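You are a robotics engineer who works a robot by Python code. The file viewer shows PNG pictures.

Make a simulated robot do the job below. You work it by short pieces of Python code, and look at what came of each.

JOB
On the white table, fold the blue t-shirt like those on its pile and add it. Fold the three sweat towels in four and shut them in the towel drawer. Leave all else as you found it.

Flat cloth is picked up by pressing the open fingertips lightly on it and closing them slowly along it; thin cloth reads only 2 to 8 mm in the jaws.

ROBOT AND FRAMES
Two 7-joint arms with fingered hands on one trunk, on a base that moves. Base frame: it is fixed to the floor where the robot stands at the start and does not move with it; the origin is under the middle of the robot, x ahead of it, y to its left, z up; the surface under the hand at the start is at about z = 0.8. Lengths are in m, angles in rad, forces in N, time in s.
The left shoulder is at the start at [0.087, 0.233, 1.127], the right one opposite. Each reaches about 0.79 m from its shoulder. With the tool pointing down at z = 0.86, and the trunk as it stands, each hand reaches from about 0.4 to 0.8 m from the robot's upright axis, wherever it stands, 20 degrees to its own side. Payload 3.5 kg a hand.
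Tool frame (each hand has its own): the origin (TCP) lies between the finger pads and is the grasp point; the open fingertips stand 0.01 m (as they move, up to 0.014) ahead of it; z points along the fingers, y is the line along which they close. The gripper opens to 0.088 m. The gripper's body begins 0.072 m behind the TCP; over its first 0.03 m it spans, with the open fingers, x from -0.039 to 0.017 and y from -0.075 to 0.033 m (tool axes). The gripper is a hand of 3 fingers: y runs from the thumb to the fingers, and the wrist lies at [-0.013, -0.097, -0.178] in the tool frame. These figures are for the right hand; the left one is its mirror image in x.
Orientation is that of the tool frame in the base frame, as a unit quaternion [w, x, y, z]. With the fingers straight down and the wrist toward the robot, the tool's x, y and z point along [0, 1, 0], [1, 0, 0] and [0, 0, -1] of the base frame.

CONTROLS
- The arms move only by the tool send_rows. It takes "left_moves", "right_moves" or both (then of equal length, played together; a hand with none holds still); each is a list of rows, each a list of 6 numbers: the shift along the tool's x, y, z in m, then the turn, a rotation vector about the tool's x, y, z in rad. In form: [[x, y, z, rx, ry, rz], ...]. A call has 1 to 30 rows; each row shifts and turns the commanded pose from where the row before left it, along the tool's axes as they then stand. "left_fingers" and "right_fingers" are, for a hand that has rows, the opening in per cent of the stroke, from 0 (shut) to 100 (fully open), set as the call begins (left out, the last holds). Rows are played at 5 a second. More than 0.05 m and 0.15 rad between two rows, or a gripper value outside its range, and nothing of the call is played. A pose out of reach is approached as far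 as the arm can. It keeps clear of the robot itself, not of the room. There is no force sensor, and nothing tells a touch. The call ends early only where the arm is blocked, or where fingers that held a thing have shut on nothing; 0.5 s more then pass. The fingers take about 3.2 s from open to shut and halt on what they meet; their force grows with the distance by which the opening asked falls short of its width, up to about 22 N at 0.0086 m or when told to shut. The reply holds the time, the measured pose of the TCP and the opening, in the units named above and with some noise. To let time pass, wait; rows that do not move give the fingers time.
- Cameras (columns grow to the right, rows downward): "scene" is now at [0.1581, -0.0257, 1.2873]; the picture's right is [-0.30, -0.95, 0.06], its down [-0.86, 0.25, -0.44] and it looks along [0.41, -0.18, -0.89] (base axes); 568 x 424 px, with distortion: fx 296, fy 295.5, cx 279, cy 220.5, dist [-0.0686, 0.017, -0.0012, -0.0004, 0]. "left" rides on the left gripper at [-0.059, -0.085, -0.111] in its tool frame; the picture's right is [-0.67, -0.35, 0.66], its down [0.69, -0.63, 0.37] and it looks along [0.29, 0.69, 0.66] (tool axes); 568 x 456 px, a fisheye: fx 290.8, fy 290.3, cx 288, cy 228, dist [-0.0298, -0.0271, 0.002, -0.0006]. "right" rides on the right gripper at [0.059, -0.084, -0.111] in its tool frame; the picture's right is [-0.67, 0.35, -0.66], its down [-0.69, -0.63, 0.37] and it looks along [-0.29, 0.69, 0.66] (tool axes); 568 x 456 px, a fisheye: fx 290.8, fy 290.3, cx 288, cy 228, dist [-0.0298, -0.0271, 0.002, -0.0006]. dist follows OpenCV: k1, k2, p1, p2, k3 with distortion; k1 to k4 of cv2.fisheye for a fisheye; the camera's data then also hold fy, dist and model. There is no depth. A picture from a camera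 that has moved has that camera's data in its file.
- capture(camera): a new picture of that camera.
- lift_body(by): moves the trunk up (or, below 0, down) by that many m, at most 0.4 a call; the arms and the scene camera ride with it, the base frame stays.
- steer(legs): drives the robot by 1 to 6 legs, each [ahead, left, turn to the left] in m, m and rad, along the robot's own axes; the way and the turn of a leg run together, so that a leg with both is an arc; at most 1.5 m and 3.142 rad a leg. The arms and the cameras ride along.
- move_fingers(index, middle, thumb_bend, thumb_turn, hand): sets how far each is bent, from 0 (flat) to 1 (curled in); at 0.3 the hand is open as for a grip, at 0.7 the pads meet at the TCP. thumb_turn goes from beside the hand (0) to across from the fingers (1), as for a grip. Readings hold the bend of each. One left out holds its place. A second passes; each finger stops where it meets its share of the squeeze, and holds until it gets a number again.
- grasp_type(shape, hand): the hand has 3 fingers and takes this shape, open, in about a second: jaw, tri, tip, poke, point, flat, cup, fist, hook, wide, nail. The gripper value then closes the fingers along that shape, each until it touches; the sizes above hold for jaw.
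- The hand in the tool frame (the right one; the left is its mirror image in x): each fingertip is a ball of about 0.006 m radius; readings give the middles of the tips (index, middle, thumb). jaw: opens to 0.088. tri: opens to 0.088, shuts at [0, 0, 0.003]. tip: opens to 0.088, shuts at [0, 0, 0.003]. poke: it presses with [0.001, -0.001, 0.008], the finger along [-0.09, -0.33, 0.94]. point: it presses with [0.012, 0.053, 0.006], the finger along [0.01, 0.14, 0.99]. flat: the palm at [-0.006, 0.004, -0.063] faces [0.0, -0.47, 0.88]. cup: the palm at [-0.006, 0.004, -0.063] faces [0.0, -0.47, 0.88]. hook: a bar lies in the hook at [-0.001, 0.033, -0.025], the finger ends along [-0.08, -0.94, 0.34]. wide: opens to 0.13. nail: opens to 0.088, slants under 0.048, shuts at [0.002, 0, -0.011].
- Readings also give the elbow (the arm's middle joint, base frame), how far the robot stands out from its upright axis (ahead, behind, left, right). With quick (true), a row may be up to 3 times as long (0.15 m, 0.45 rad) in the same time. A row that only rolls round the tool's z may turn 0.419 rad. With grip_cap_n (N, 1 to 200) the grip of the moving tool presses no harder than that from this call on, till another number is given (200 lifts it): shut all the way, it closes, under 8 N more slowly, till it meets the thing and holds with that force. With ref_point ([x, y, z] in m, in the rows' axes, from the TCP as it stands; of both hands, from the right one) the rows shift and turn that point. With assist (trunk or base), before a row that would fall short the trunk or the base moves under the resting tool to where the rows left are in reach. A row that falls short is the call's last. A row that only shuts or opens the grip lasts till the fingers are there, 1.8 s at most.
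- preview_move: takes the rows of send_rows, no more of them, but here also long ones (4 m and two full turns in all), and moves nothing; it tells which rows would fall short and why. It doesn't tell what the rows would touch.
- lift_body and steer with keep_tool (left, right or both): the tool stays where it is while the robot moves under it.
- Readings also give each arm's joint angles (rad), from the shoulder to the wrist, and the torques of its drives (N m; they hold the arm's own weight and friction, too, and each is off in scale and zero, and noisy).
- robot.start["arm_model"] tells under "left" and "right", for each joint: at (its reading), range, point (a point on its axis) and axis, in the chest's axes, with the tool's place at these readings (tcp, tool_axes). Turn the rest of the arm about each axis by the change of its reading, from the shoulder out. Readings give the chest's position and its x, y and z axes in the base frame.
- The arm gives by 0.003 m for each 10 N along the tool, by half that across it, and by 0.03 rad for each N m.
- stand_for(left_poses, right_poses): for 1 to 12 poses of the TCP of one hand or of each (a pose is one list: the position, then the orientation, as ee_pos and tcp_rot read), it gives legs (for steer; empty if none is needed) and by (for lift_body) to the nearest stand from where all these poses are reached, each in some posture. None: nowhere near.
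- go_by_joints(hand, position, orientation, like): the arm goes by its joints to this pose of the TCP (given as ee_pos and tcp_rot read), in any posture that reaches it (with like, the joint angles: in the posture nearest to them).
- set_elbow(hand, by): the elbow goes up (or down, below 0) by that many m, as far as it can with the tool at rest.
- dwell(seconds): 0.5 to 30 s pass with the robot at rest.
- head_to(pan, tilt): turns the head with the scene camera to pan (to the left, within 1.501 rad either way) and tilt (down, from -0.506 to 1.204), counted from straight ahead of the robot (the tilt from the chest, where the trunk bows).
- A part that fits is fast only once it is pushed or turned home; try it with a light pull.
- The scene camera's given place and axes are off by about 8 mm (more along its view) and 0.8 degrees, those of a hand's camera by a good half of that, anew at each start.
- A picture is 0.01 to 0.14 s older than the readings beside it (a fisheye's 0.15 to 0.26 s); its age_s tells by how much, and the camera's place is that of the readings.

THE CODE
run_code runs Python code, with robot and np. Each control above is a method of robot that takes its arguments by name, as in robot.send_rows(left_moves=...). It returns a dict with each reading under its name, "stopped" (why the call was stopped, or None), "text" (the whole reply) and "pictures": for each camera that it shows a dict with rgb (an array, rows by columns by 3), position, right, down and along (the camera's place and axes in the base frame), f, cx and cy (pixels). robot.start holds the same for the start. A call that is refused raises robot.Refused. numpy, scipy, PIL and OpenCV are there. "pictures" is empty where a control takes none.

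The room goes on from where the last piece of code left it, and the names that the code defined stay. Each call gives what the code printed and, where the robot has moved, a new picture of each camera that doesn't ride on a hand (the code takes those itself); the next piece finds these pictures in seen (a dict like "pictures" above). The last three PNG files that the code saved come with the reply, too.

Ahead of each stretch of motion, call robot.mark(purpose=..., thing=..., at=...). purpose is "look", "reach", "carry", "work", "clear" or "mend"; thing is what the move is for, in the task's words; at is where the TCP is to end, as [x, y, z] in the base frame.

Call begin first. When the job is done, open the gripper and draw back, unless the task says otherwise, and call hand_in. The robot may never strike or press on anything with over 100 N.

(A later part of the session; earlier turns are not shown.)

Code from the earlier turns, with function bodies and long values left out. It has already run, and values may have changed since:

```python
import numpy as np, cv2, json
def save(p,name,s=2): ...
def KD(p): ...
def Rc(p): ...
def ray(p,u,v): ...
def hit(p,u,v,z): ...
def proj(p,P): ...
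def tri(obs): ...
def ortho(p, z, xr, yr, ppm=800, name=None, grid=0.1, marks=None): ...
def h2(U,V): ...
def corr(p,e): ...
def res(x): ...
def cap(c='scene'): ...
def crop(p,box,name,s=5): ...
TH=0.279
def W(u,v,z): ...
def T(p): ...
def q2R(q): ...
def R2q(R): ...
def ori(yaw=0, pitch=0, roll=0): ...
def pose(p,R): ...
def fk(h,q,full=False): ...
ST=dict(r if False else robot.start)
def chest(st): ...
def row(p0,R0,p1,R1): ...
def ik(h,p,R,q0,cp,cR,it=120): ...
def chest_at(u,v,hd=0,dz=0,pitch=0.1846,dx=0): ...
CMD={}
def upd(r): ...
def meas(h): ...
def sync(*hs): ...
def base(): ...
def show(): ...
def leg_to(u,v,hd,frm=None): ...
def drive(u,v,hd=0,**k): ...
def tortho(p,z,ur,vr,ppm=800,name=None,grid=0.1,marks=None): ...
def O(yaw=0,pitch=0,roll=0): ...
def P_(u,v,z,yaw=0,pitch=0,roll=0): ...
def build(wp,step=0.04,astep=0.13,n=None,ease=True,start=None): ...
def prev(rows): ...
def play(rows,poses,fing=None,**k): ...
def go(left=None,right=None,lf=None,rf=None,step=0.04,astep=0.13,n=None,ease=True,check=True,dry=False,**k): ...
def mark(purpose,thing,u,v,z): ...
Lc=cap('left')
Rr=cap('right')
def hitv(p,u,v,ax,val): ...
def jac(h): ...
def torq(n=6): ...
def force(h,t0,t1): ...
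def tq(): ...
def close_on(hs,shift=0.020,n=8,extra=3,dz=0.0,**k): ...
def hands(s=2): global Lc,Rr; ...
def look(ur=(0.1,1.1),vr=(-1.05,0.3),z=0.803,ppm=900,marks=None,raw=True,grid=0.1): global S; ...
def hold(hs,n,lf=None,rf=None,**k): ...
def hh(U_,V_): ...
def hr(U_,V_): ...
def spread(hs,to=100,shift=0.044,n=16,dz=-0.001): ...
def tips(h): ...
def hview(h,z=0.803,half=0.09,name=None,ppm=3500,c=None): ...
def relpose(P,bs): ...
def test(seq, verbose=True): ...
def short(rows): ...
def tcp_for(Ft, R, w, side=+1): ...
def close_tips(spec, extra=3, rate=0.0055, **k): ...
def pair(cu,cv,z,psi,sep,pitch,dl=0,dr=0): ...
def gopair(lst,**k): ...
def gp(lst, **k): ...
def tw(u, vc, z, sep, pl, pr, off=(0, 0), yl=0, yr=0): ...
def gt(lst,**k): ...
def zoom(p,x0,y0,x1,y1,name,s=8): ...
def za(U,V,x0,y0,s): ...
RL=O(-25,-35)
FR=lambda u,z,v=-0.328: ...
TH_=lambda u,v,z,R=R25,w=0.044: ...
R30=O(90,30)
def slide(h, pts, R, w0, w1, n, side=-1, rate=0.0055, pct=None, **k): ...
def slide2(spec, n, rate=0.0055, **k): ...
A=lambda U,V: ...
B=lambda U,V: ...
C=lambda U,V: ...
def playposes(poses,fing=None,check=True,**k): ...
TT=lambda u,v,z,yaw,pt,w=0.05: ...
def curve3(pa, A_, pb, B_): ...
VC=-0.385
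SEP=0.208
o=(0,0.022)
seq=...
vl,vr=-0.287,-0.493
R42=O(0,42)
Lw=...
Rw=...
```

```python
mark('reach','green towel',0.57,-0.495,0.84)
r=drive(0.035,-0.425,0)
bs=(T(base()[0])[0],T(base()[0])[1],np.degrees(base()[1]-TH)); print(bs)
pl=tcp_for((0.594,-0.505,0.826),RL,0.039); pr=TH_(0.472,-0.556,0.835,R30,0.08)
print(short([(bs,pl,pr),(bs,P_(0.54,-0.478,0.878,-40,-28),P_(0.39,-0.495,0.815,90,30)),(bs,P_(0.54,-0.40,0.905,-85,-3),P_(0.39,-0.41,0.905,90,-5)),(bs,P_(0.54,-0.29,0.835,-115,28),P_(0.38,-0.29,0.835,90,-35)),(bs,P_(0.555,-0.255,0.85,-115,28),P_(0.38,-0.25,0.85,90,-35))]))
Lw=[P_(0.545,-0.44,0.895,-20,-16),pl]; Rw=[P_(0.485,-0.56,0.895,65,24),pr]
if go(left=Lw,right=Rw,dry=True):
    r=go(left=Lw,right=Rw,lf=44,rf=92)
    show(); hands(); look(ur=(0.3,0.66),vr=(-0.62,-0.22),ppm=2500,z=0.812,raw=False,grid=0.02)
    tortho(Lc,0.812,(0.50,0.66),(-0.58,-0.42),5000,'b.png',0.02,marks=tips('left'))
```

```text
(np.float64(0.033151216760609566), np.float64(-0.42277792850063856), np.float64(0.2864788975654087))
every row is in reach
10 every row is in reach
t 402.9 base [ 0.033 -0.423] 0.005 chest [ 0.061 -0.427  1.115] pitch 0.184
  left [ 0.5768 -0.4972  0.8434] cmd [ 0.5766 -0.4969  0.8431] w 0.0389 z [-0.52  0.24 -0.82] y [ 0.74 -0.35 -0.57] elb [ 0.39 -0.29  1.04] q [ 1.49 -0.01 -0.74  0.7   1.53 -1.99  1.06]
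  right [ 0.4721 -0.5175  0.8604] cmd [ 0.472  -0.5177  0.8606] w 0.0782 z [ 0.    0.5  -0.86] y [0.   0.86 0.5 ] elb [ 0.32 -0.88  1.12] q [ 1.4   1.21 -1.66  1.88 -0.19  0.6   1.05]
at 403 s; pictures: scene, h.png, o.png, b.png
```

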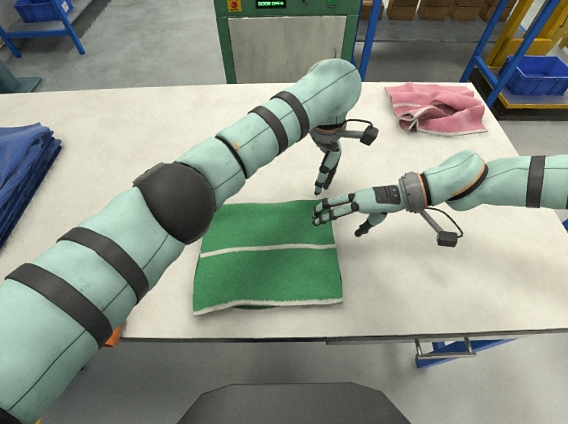

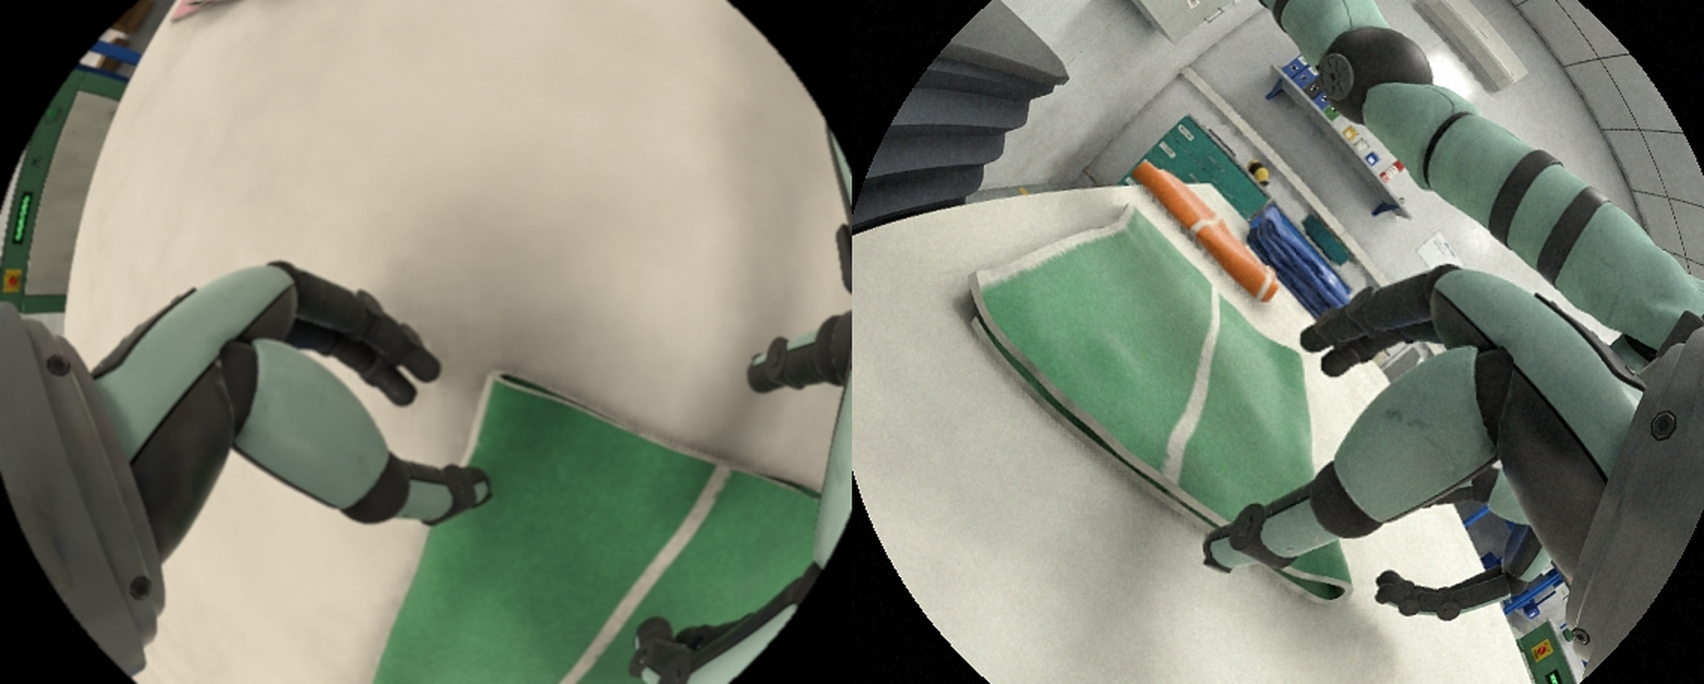

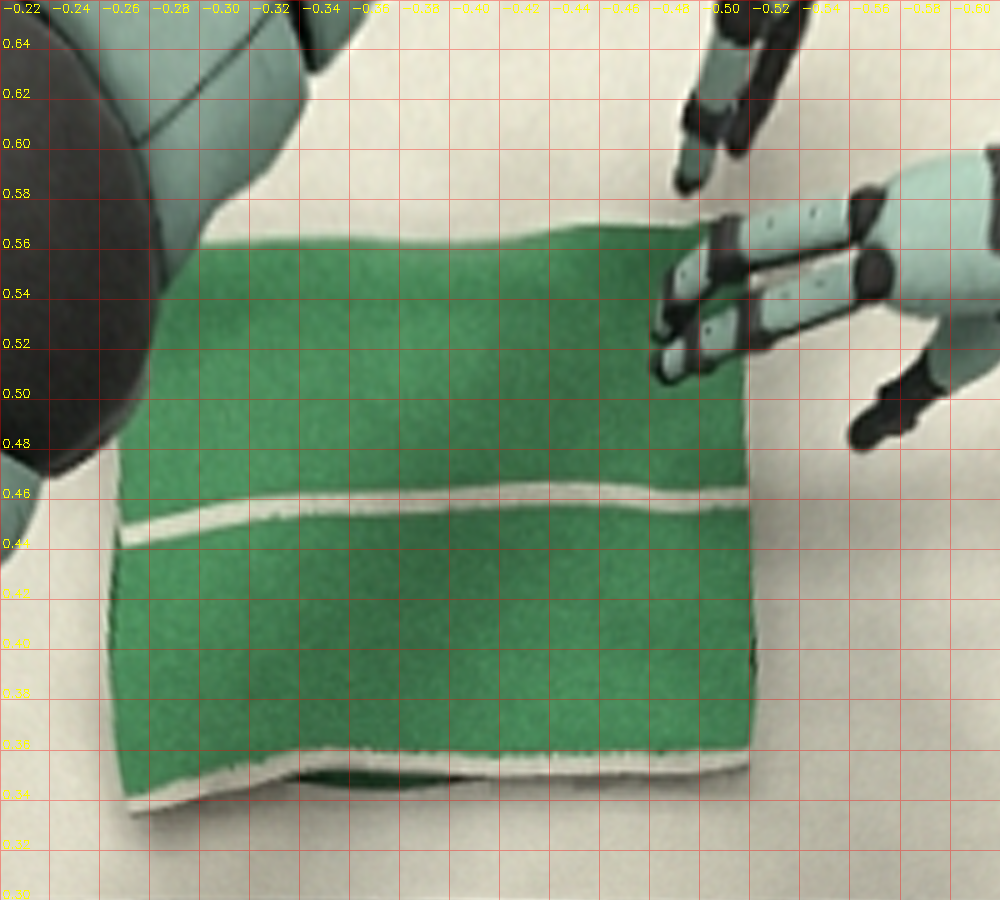

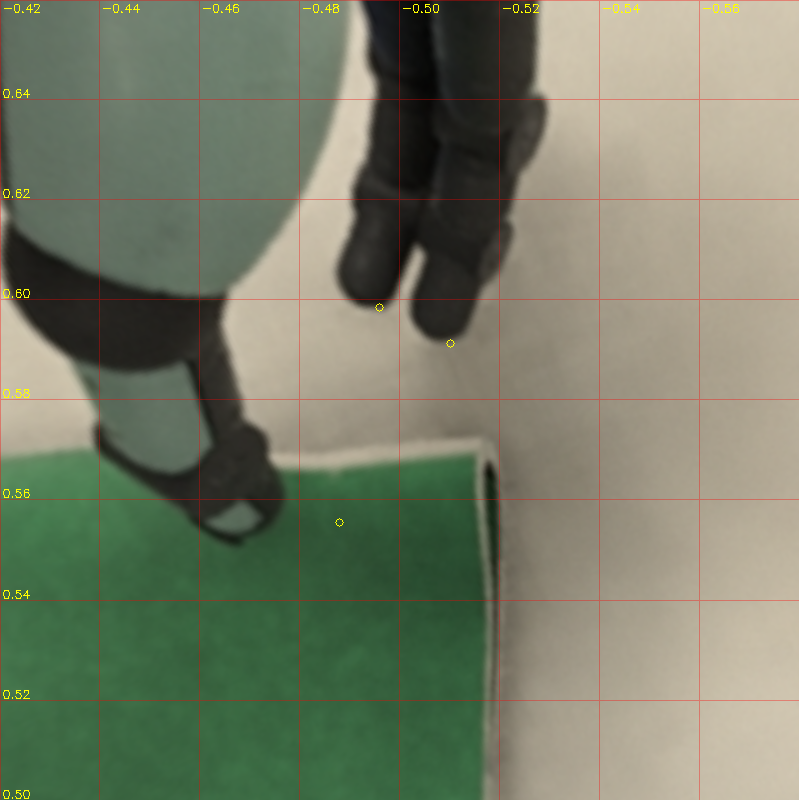

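```python
r=go(left=[tcp_for((0.587,-0.504,0.812),RL,0.039),tcp_for((0.580,-0.503,0.8062),RL,0.039),tcp_for((0.559,-0.499,0.8062),RL,0.039)],n=7)
r=close_tips({'left':((0.559,-0.499,0.8062),(0.557,-0.498,0.8090),RL,0.039,+1)},grip_cap_n=12)
print(ST['left_gripper_width'],ST['left_fingertips'],T(CMD['left'][0]))
if ST['left_fingertips'][2][1]<-0.008:
    mark('work','green towel',0.538,-0.479,0.878)
    r=go(left=[P_(0.549,-0.491,0.845,-30,-32),P_(0.538,-0.479,0.878,-40,-28)],right=[TH_(0.474,-0.548,0.822,R30,0.08),TH_(0.475,-0.542,0.8095,R30,0.08)],n=7)
hands(); look(ur=(0.3,0.66),vr=(-0.62,-0.22),ppm=2500,z=0.808,raw=False,grid=0.02); print(np.round(tips('right'),4))
```

```text
0.0 [[-0.0043, 0.0042, 0.0042], [0.0085, 0.0041, 0.004], [0.0003, -0.0098, 0.0037]] [ 0.5534 -0.4963  0.8155]
[[ 0.4698 -0.4617  0.8558]
 [ 0.4839 -0.461   0.8544]
 [ 0.4747 -0.5428  0.8094]]
at 410 s; pictures: scene, h.png, o.png
```

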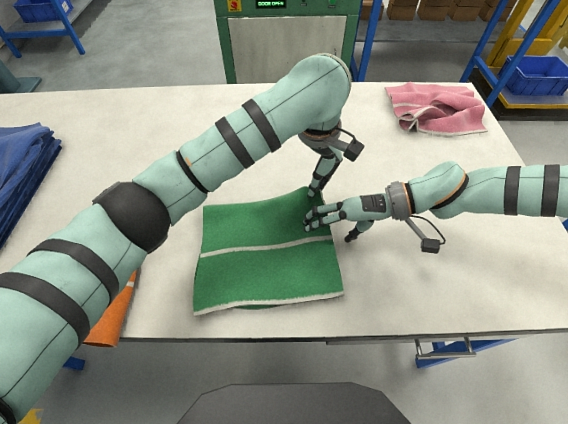

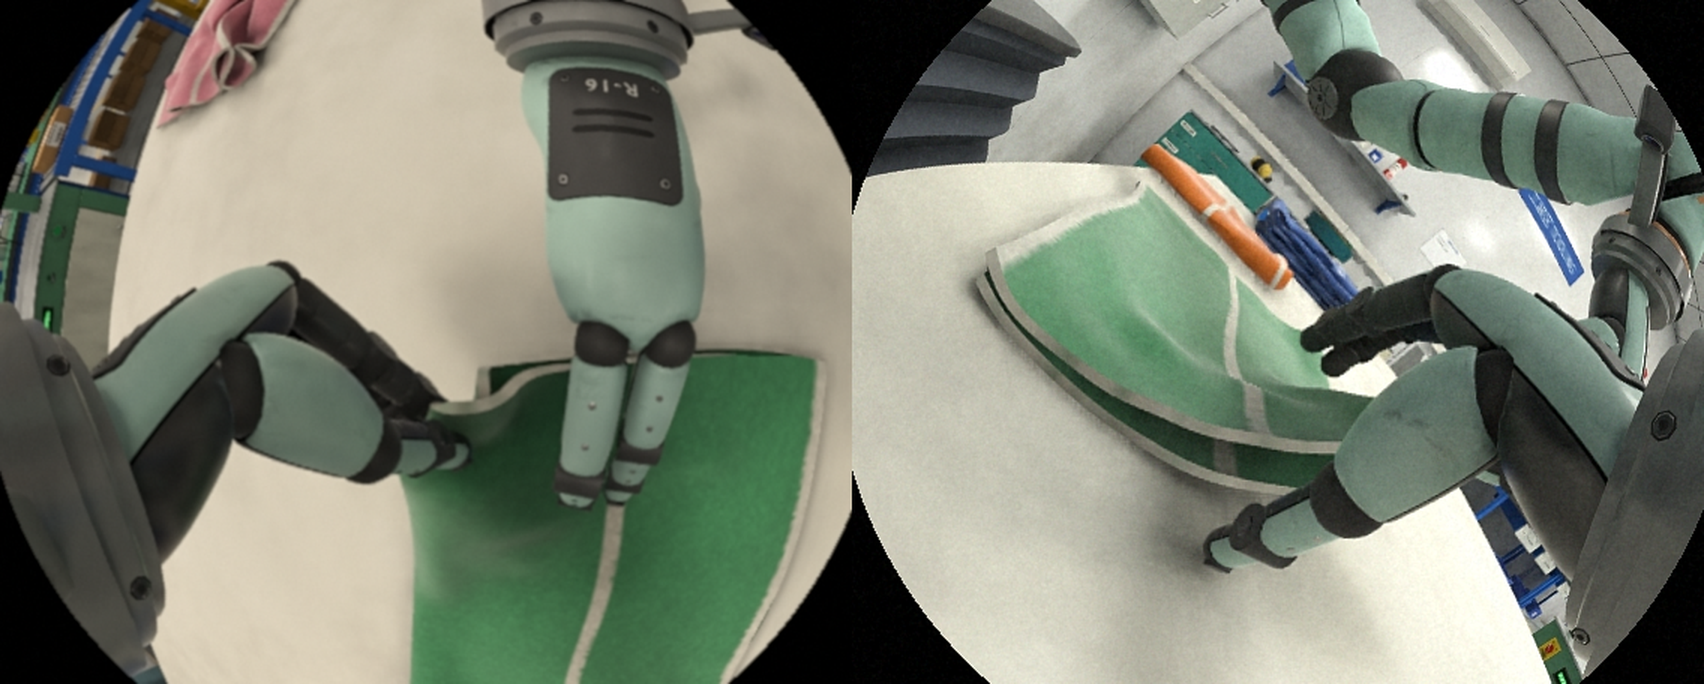

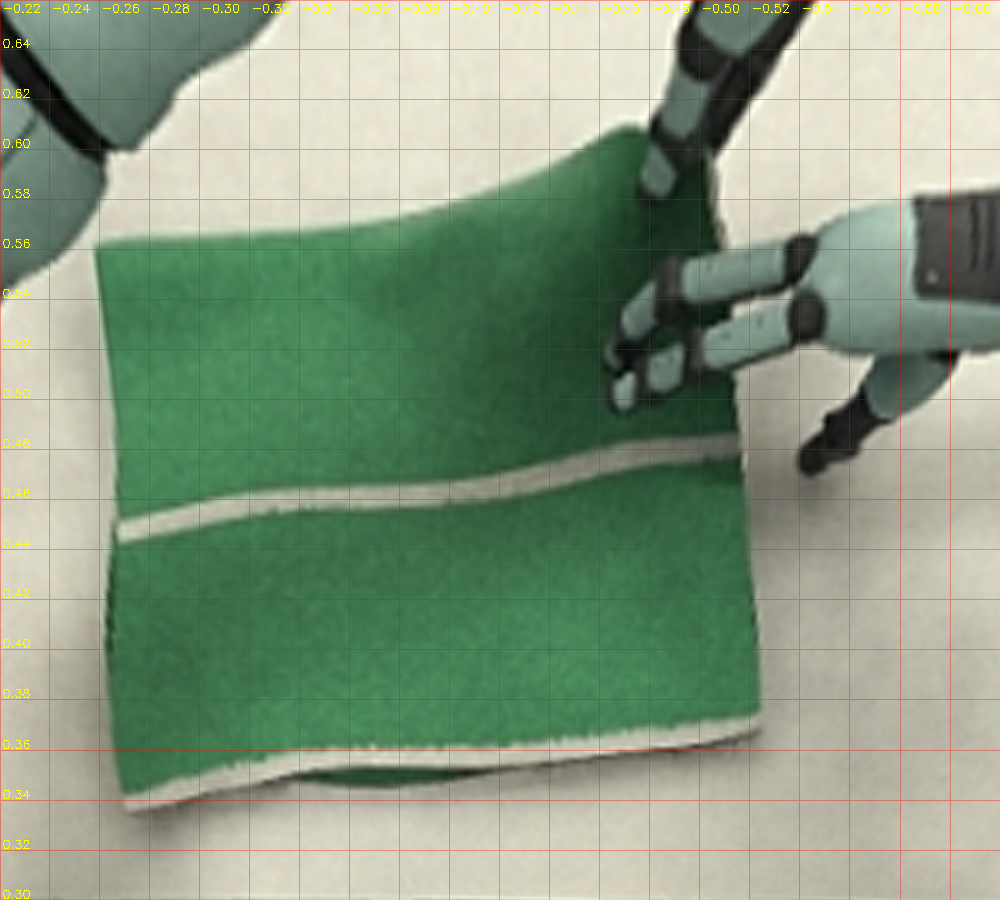

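```python
for U,V in [(980,280),(1090,408),(1150,450),(1200,476),(1250,488),(1300,493)]: print('low',np.round(hitv(Rr,*hr(U,V),1,-0.516),4),np.round(hitv(Rr,*hr(U,V),1,-0.522),4))
for U,V in [(993,262),(1100,387),(1200,428),(1260,441),(1330,448)]: print('top',np.round(hitv(Rr,*hr(U,V),1,-0.514),4))
crop(Lc,(240,200,400,340),'a.png',6)
```

```text
low [ 0.3653 -0.516   0.7992] [ 0.3678 -0.522   0.8037]
low [ 0.4233 -0.516   0.7957] [ 0.4228 -0.522   0.8004]
low [ 0.4476 -0.516   0.7994] [ 0.4459 -0.522   0.8038]
low [ 0.4662 -0.516   0.8044] [ 0.4635 -0.522   0.8086]
low [ 0.4813 -0.516   0.8136] [ 0.4779 -0.522   0.8173]
low [ 0.4948 -0.516   0.8247] [ 0.4907 -0.522   0.8279]
top [ 0.3652 -0.514   0.8068]
top [ 0.4211 -0.514   0.8036]
top [ 0.4535 -0.514   0.818 ]
top [ 0.4701 -0.514   0.829 ]
top [ 0.488  -0.514   0.8439]
at 410 s; pictures: a.png
```

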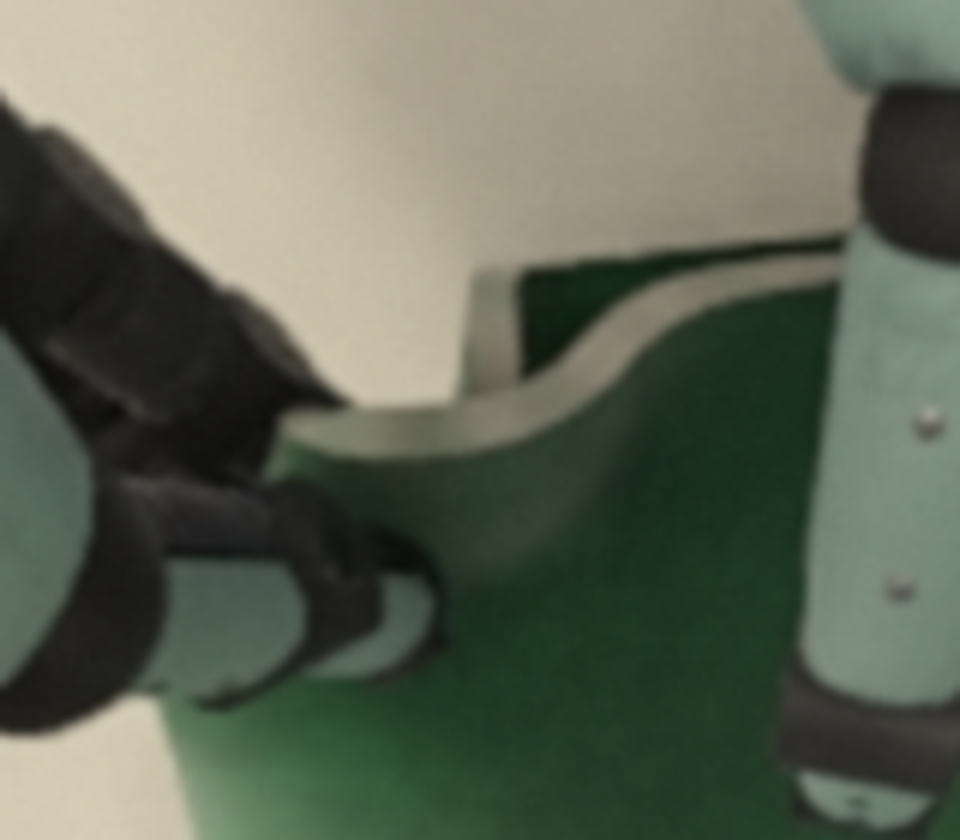

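```python
r=go(left=[P_(0.536,-0.474,0.893,-45,-26)],right=[TH_(0.481,-0.540,0.8078,R30,0.08)],n=3)
r=slide('right',[(0.481,-0.540,0.8078),(0.482,-0.520,0.8074),(0.477,-0.497,0.8074)],R30,0.08,0.056,6)
hands(); crop(Rr,(70,150,400,430),'a.png',3); print(np.round(tips('right'),4))
```

```text
[[ 0.4714 -0.4457  0.8363]
 [ 0.4849 -0.4458  0.8377]
 [ 0.4759 -0.4862  0.8137]]
at 412 s; pictures: scene, h.png, a.png
```

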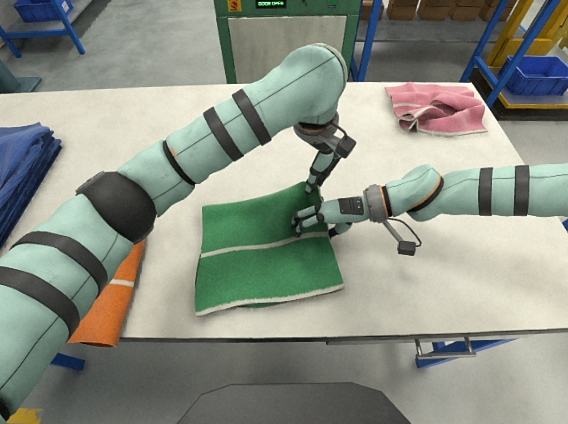

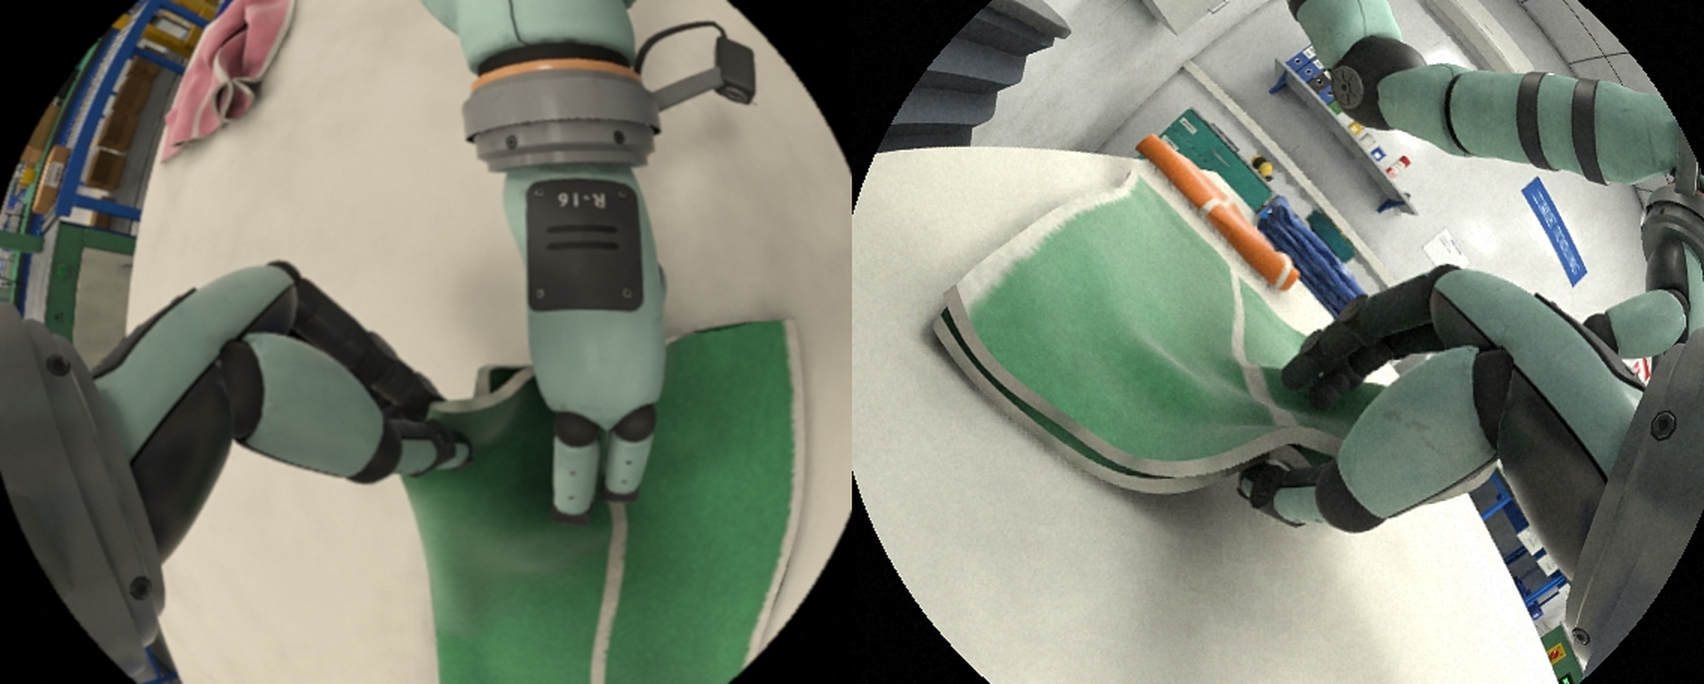

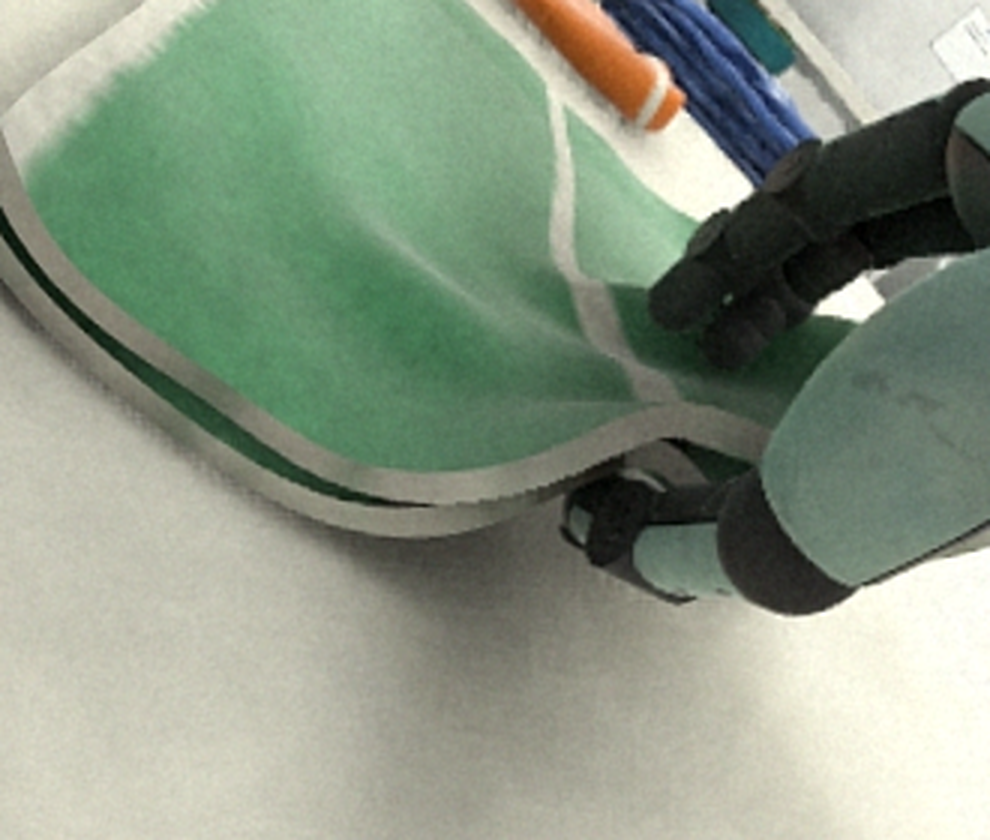

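```python
print(r['text'][:1500]); r2=robot.capture(camera='right'); print(r2.get('right_gripper_width'),r2.get('right_fingertips'))
```

```text
time: 412.5
left_ee_pos: [0.6448, -0.3079, 0.8932]
left_tcp_rot: [-0.195, 0.839, 0.495, -0.116]
left_gripper_width: 0.0
left_shape: jaw
left_bend: [0.68, 0.7, 0.7, 1.0]
left_fingertips: [[-0.0024, 0.0038, 0.004], [0.0085, 0.0041, 0.004], [0.0003, -0.0098, 0.0037]]
left_joint angles: [1.365, 0.236, -0.796, 1.349, 1.723, -2.147, 1.105]
left_joint torques: [15.74, 1.55, 4.39, 3.5, -0.13, -0.06, 0.02]
left_elbow: [0.445, -0.097, 1.017]
right_ee_pos: [0.5866, -0.3191, 0.8268]
right_tcp_rot: [-0.035, -0.133, 0.956, 0.259]
right_gripper_width: 0.0371
right_shape: jaw
right_bend: [0.54, 0.53, 0.54, 1.0]
right_fingertips: [[0.0047, 0.0243, 0.0032], [-0.0088, 0.0249, 0.002], [0.0001, -0.0221, 0.0023]]
right_joint angles: [1.361, 1.035, -1.641, 1.796, -0.166, 0.483, 1.058]
right_joint torques: [11.92, 4.63, 5.42, 0.6, 0.2, 0.24, -0.02]
right_elbow: [0.572, -0.719, 1.082]
right joints allow a turn about the tool's z of: [2.269, -1.222]
trunk travel left (down, up): [-0.194, 0.26]
robot x, y, heading: [0.1481, -0.3973, 0.284]
stands out: [0.56, 0.26, 0.3, 0.5]
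chest position: [0.1766, -0.3932, 1.1153]
chest axes: [[0.9451, 0.271, -0.1826], [-0.2755, 0.9613, 0.001], [0.1758, 0.0494, 0.9832]]
head pan, tilt: [0.0, 0.798]
None None
at 412 s; pictures: none, as the robot has not moved
```

```python
sync('right')
r=slide('right',[(0.476,-0.486,0.8137),(0.462,-0.492,0.8088),(0.435,-0.498,0.8082),(0.404,-0.502,0.8082)],R30,0.037,0.026,11,rate=0.004)
print(ST['right_gripper_width'],np.round(tips('right'),4))
hands(); crop(Rr,(70,150,400,430),'a.png',3); look(ur=(0.3,0.66),vr=(-0.62,-0.22),ppm=2500,z=0.808,raw=False,grid=0.02)
```

```text
0.0131 [[ 0.3999 -0.474   0.8243]
 [ 0.4138 -0.4734  0.8251]
 [ 0.4051 -0.497   0.8116]]
at 415 s; pictures: scene, h.png, a.png, o.png
```

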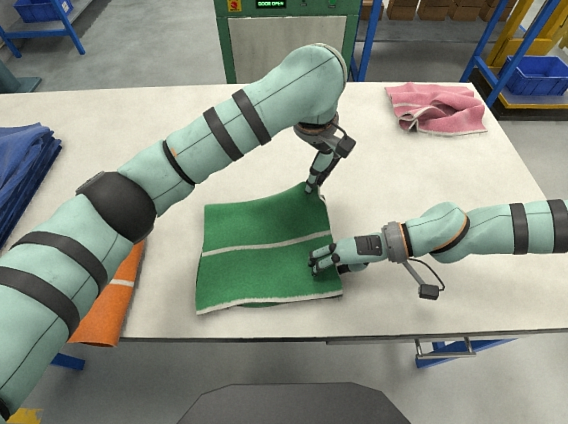

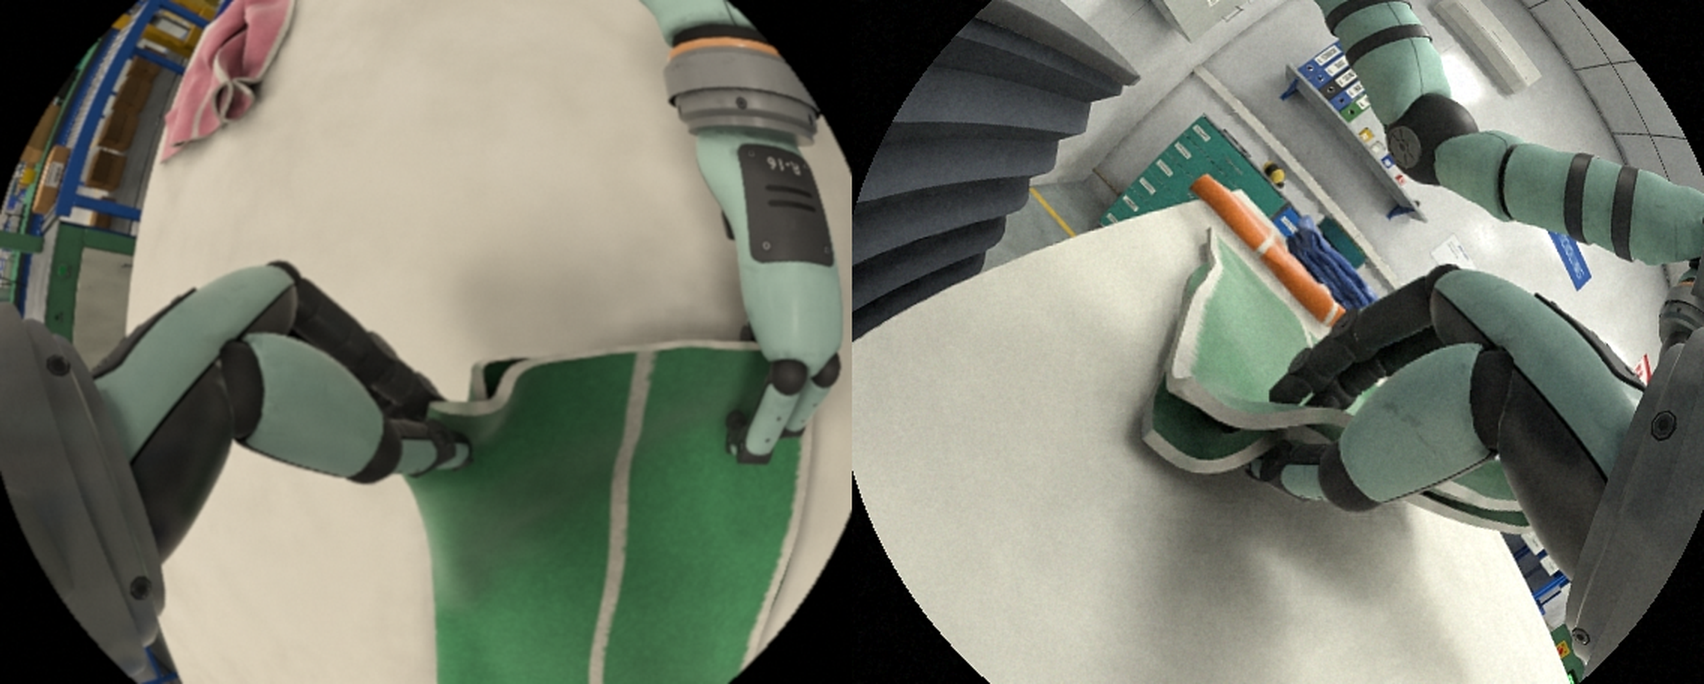

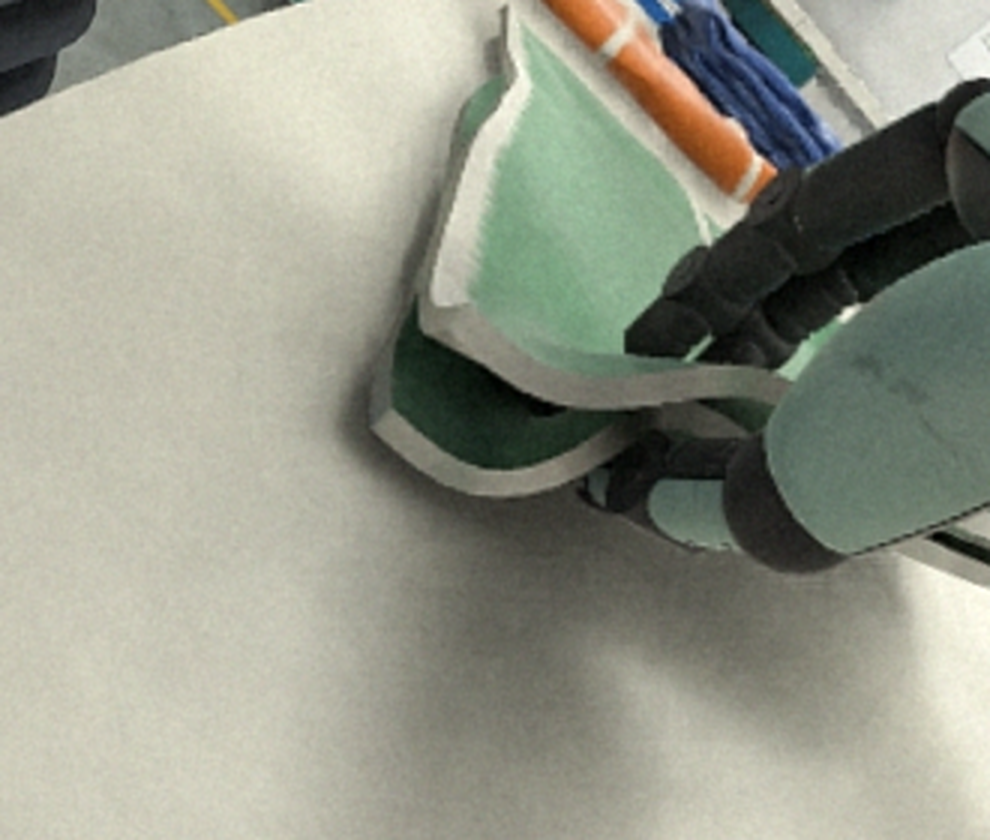

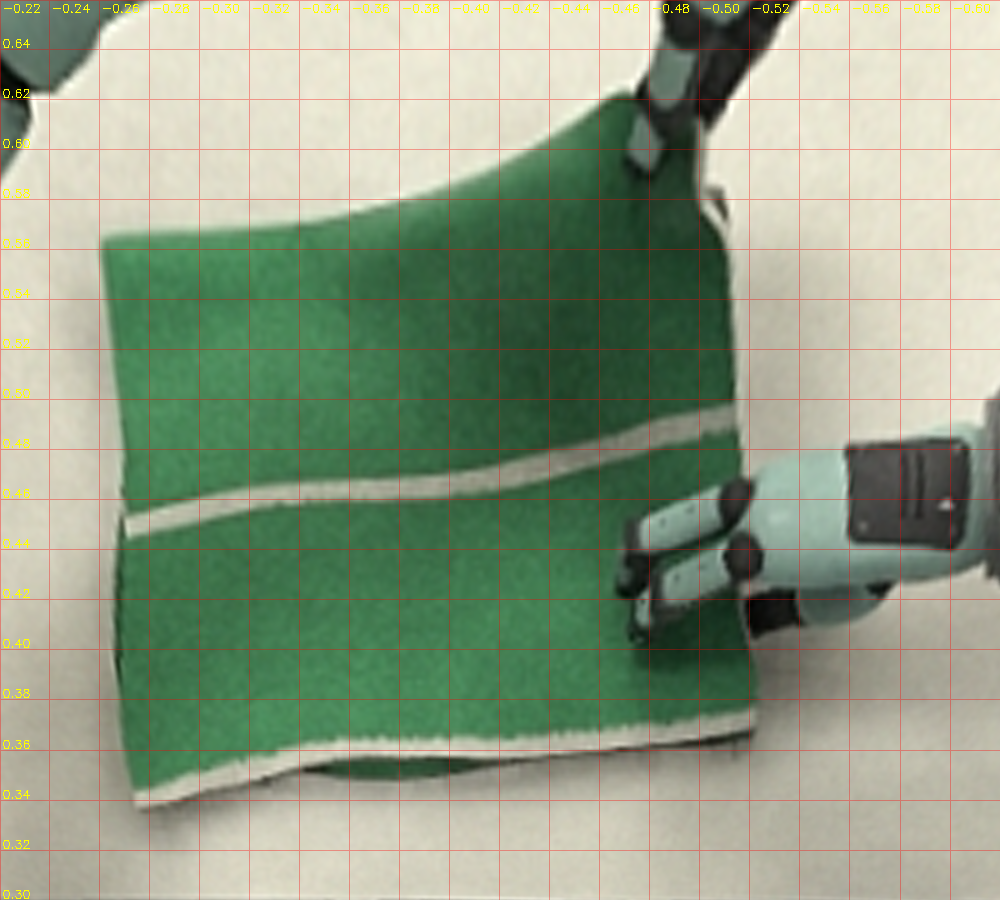

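```python
r=hold(['right'],6,rf=0,grip_cap_n=12)
print(ST['right_gripper_width'],ST['right_fingertips'])
mark('work','green towel',0.39,-0.293,0.84)
Lw=[P_(0.543,-0.456,0.897,-58,-20),P_(0.545,-0.402,0.906,-85,-3),P_(0.543,-0.335,0.888,-105,18),P_(0.539,-0.288,0.840,-115,28)]
Rw=[P_(0.402,-0.472,0.868,90,15),P_(0.398,-0.411,0.905,90,-5),P_(0.394,-0.341,0.888,90,-25),P_(0.390,-0.293,0.838,90,-35)]
if go(left=Lw,right=Rw,step=0.018,dry=True) and ST['right_fingertips'][0][1]-ST['right_fingertips'][2][1]>0.009:
    r=go(left=Lw,right=Rw,step=0.018)
show(); hands(); look(ur=(0.30,0.62),vr=(-0.52,-0.15),ppm=3000,z=0.812,raw=False,grid=0.02)
```

```text
0.0074 [[0.0055, 0.0088, 0.0032], [-0.0091, 0.0098, 0.0019], [0.0005, -0.0071, 0.0022]]
17 every row is in reach
t 422.4 base [ 0.033 -0.423] 0.005 chest [ 0.061 -0.424  1.116] pitch 0.183
  left [ 0.5377 -0.2857  0.84  ] cmd [ 0.539 -0.288  0.84 ] w 0.0 z [-0.2  -0.43 -0.88] y [-0.37 -0.8   0.47] elb [ 0.33 -0.09  0.93] q [ 0.91  0.5  -0.25  1.1   2.61 -2.29 -0.68]
  right [ 0.3902 -0.2935  0.8378] cmd [ 0.39  -0.293  0.838] w 0.0064 z [ 0.   -0.58 -0.82] y [-0.    0.82 -0.58] elb [ 0.4  -0.56  1.07] q [ 1.63  0.06 -1.35  1.4  -2.31  1.77  2.69]
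at 422 s; pictures: scene, h.png, o.png
```

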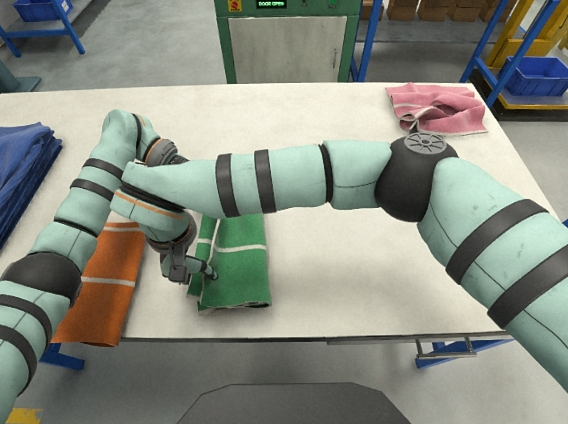

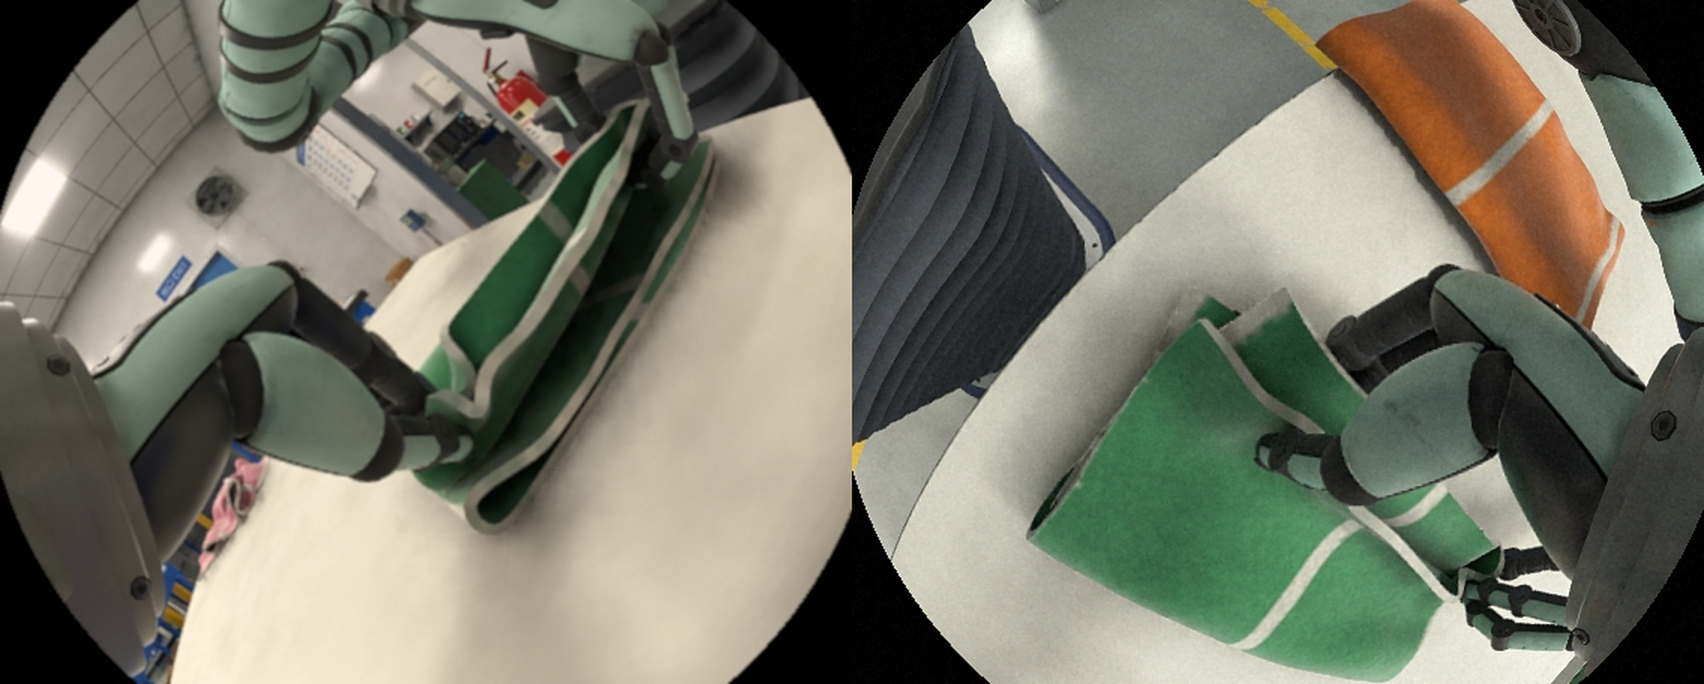

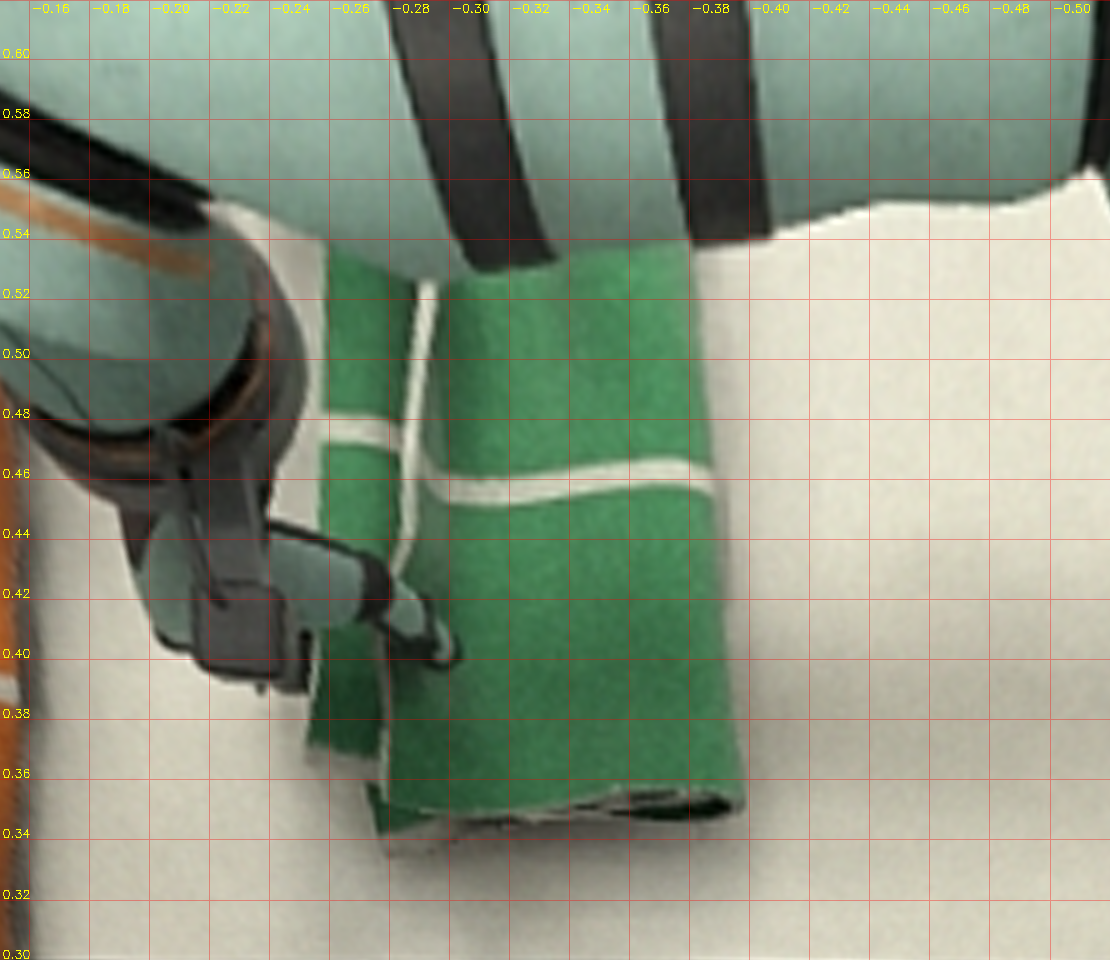

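```python
show()
hands()
```

```text
t 422.4 base [ 0.033 -0.423] 0.005 chest [ 0.061 -0.424  1.116] pitch 0.183
  left [ 0.5377 -0.2857  0.84  ] cmd [ 0.539 -0.288  0.84 ] w 0.0 z [-0.2  -0.43 -0.88] y [-0.37 -0.8   0.47] elb [ 0.33 -0.09  0.93] q [ 0.91  0.5  -0.25  1.1   2.61 -2.29 -0.68]
  right [ 0.3902 -0.2935  0.8378] cmd [ 0.39  -0.293  0.838] w 0.0064 z [ 0.   -0.58 -0.82] y [-0.    0.82 -0.58] elb [ 0.4  -0.56  1.07] q [ 1.63  0.06 -1.35  1.4  -2.31  1.77  2.69]
at 422 s; pictures: h.png
```

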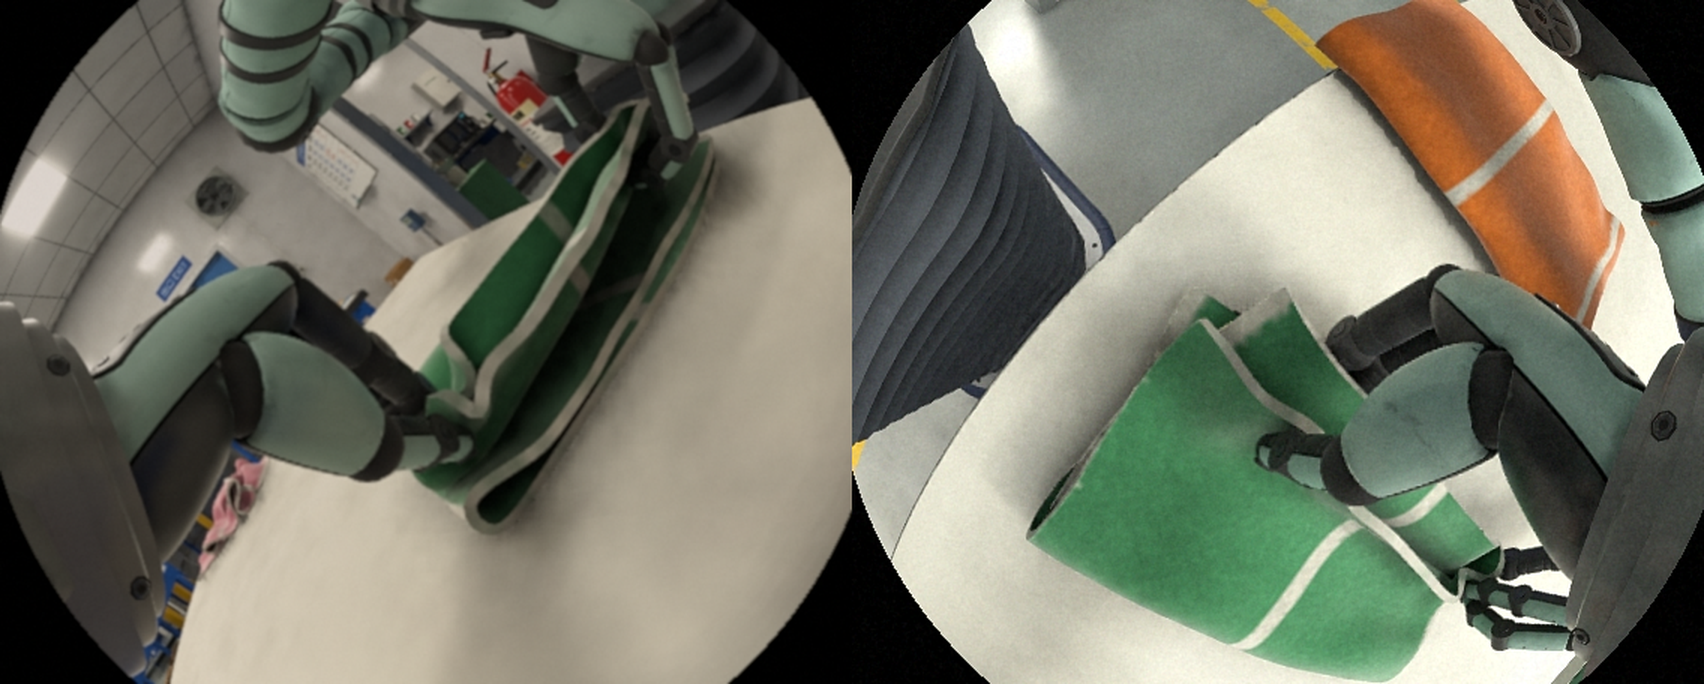

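```python
look((0.2,0.8),(-0.6,0.1),z=0.83,ppm=1200,grid=0.05)
for h in ['left','right']: print(h,np.round(tips(h),4))
```

```text
left [[ 0.5336 -0.2907  0.8387]
 [ 0.5422 -0.2931  0.8375]
 [ 0.5373 -0.2789  0.8326]]
right [[ 0.3849 -0.2886  0.8326]
 [ 0.3992 -0.2891  0.8326]
 [ 0.3906 -0.3008  0.8401]]
at 422 s; pictures: s.png, o.png
```

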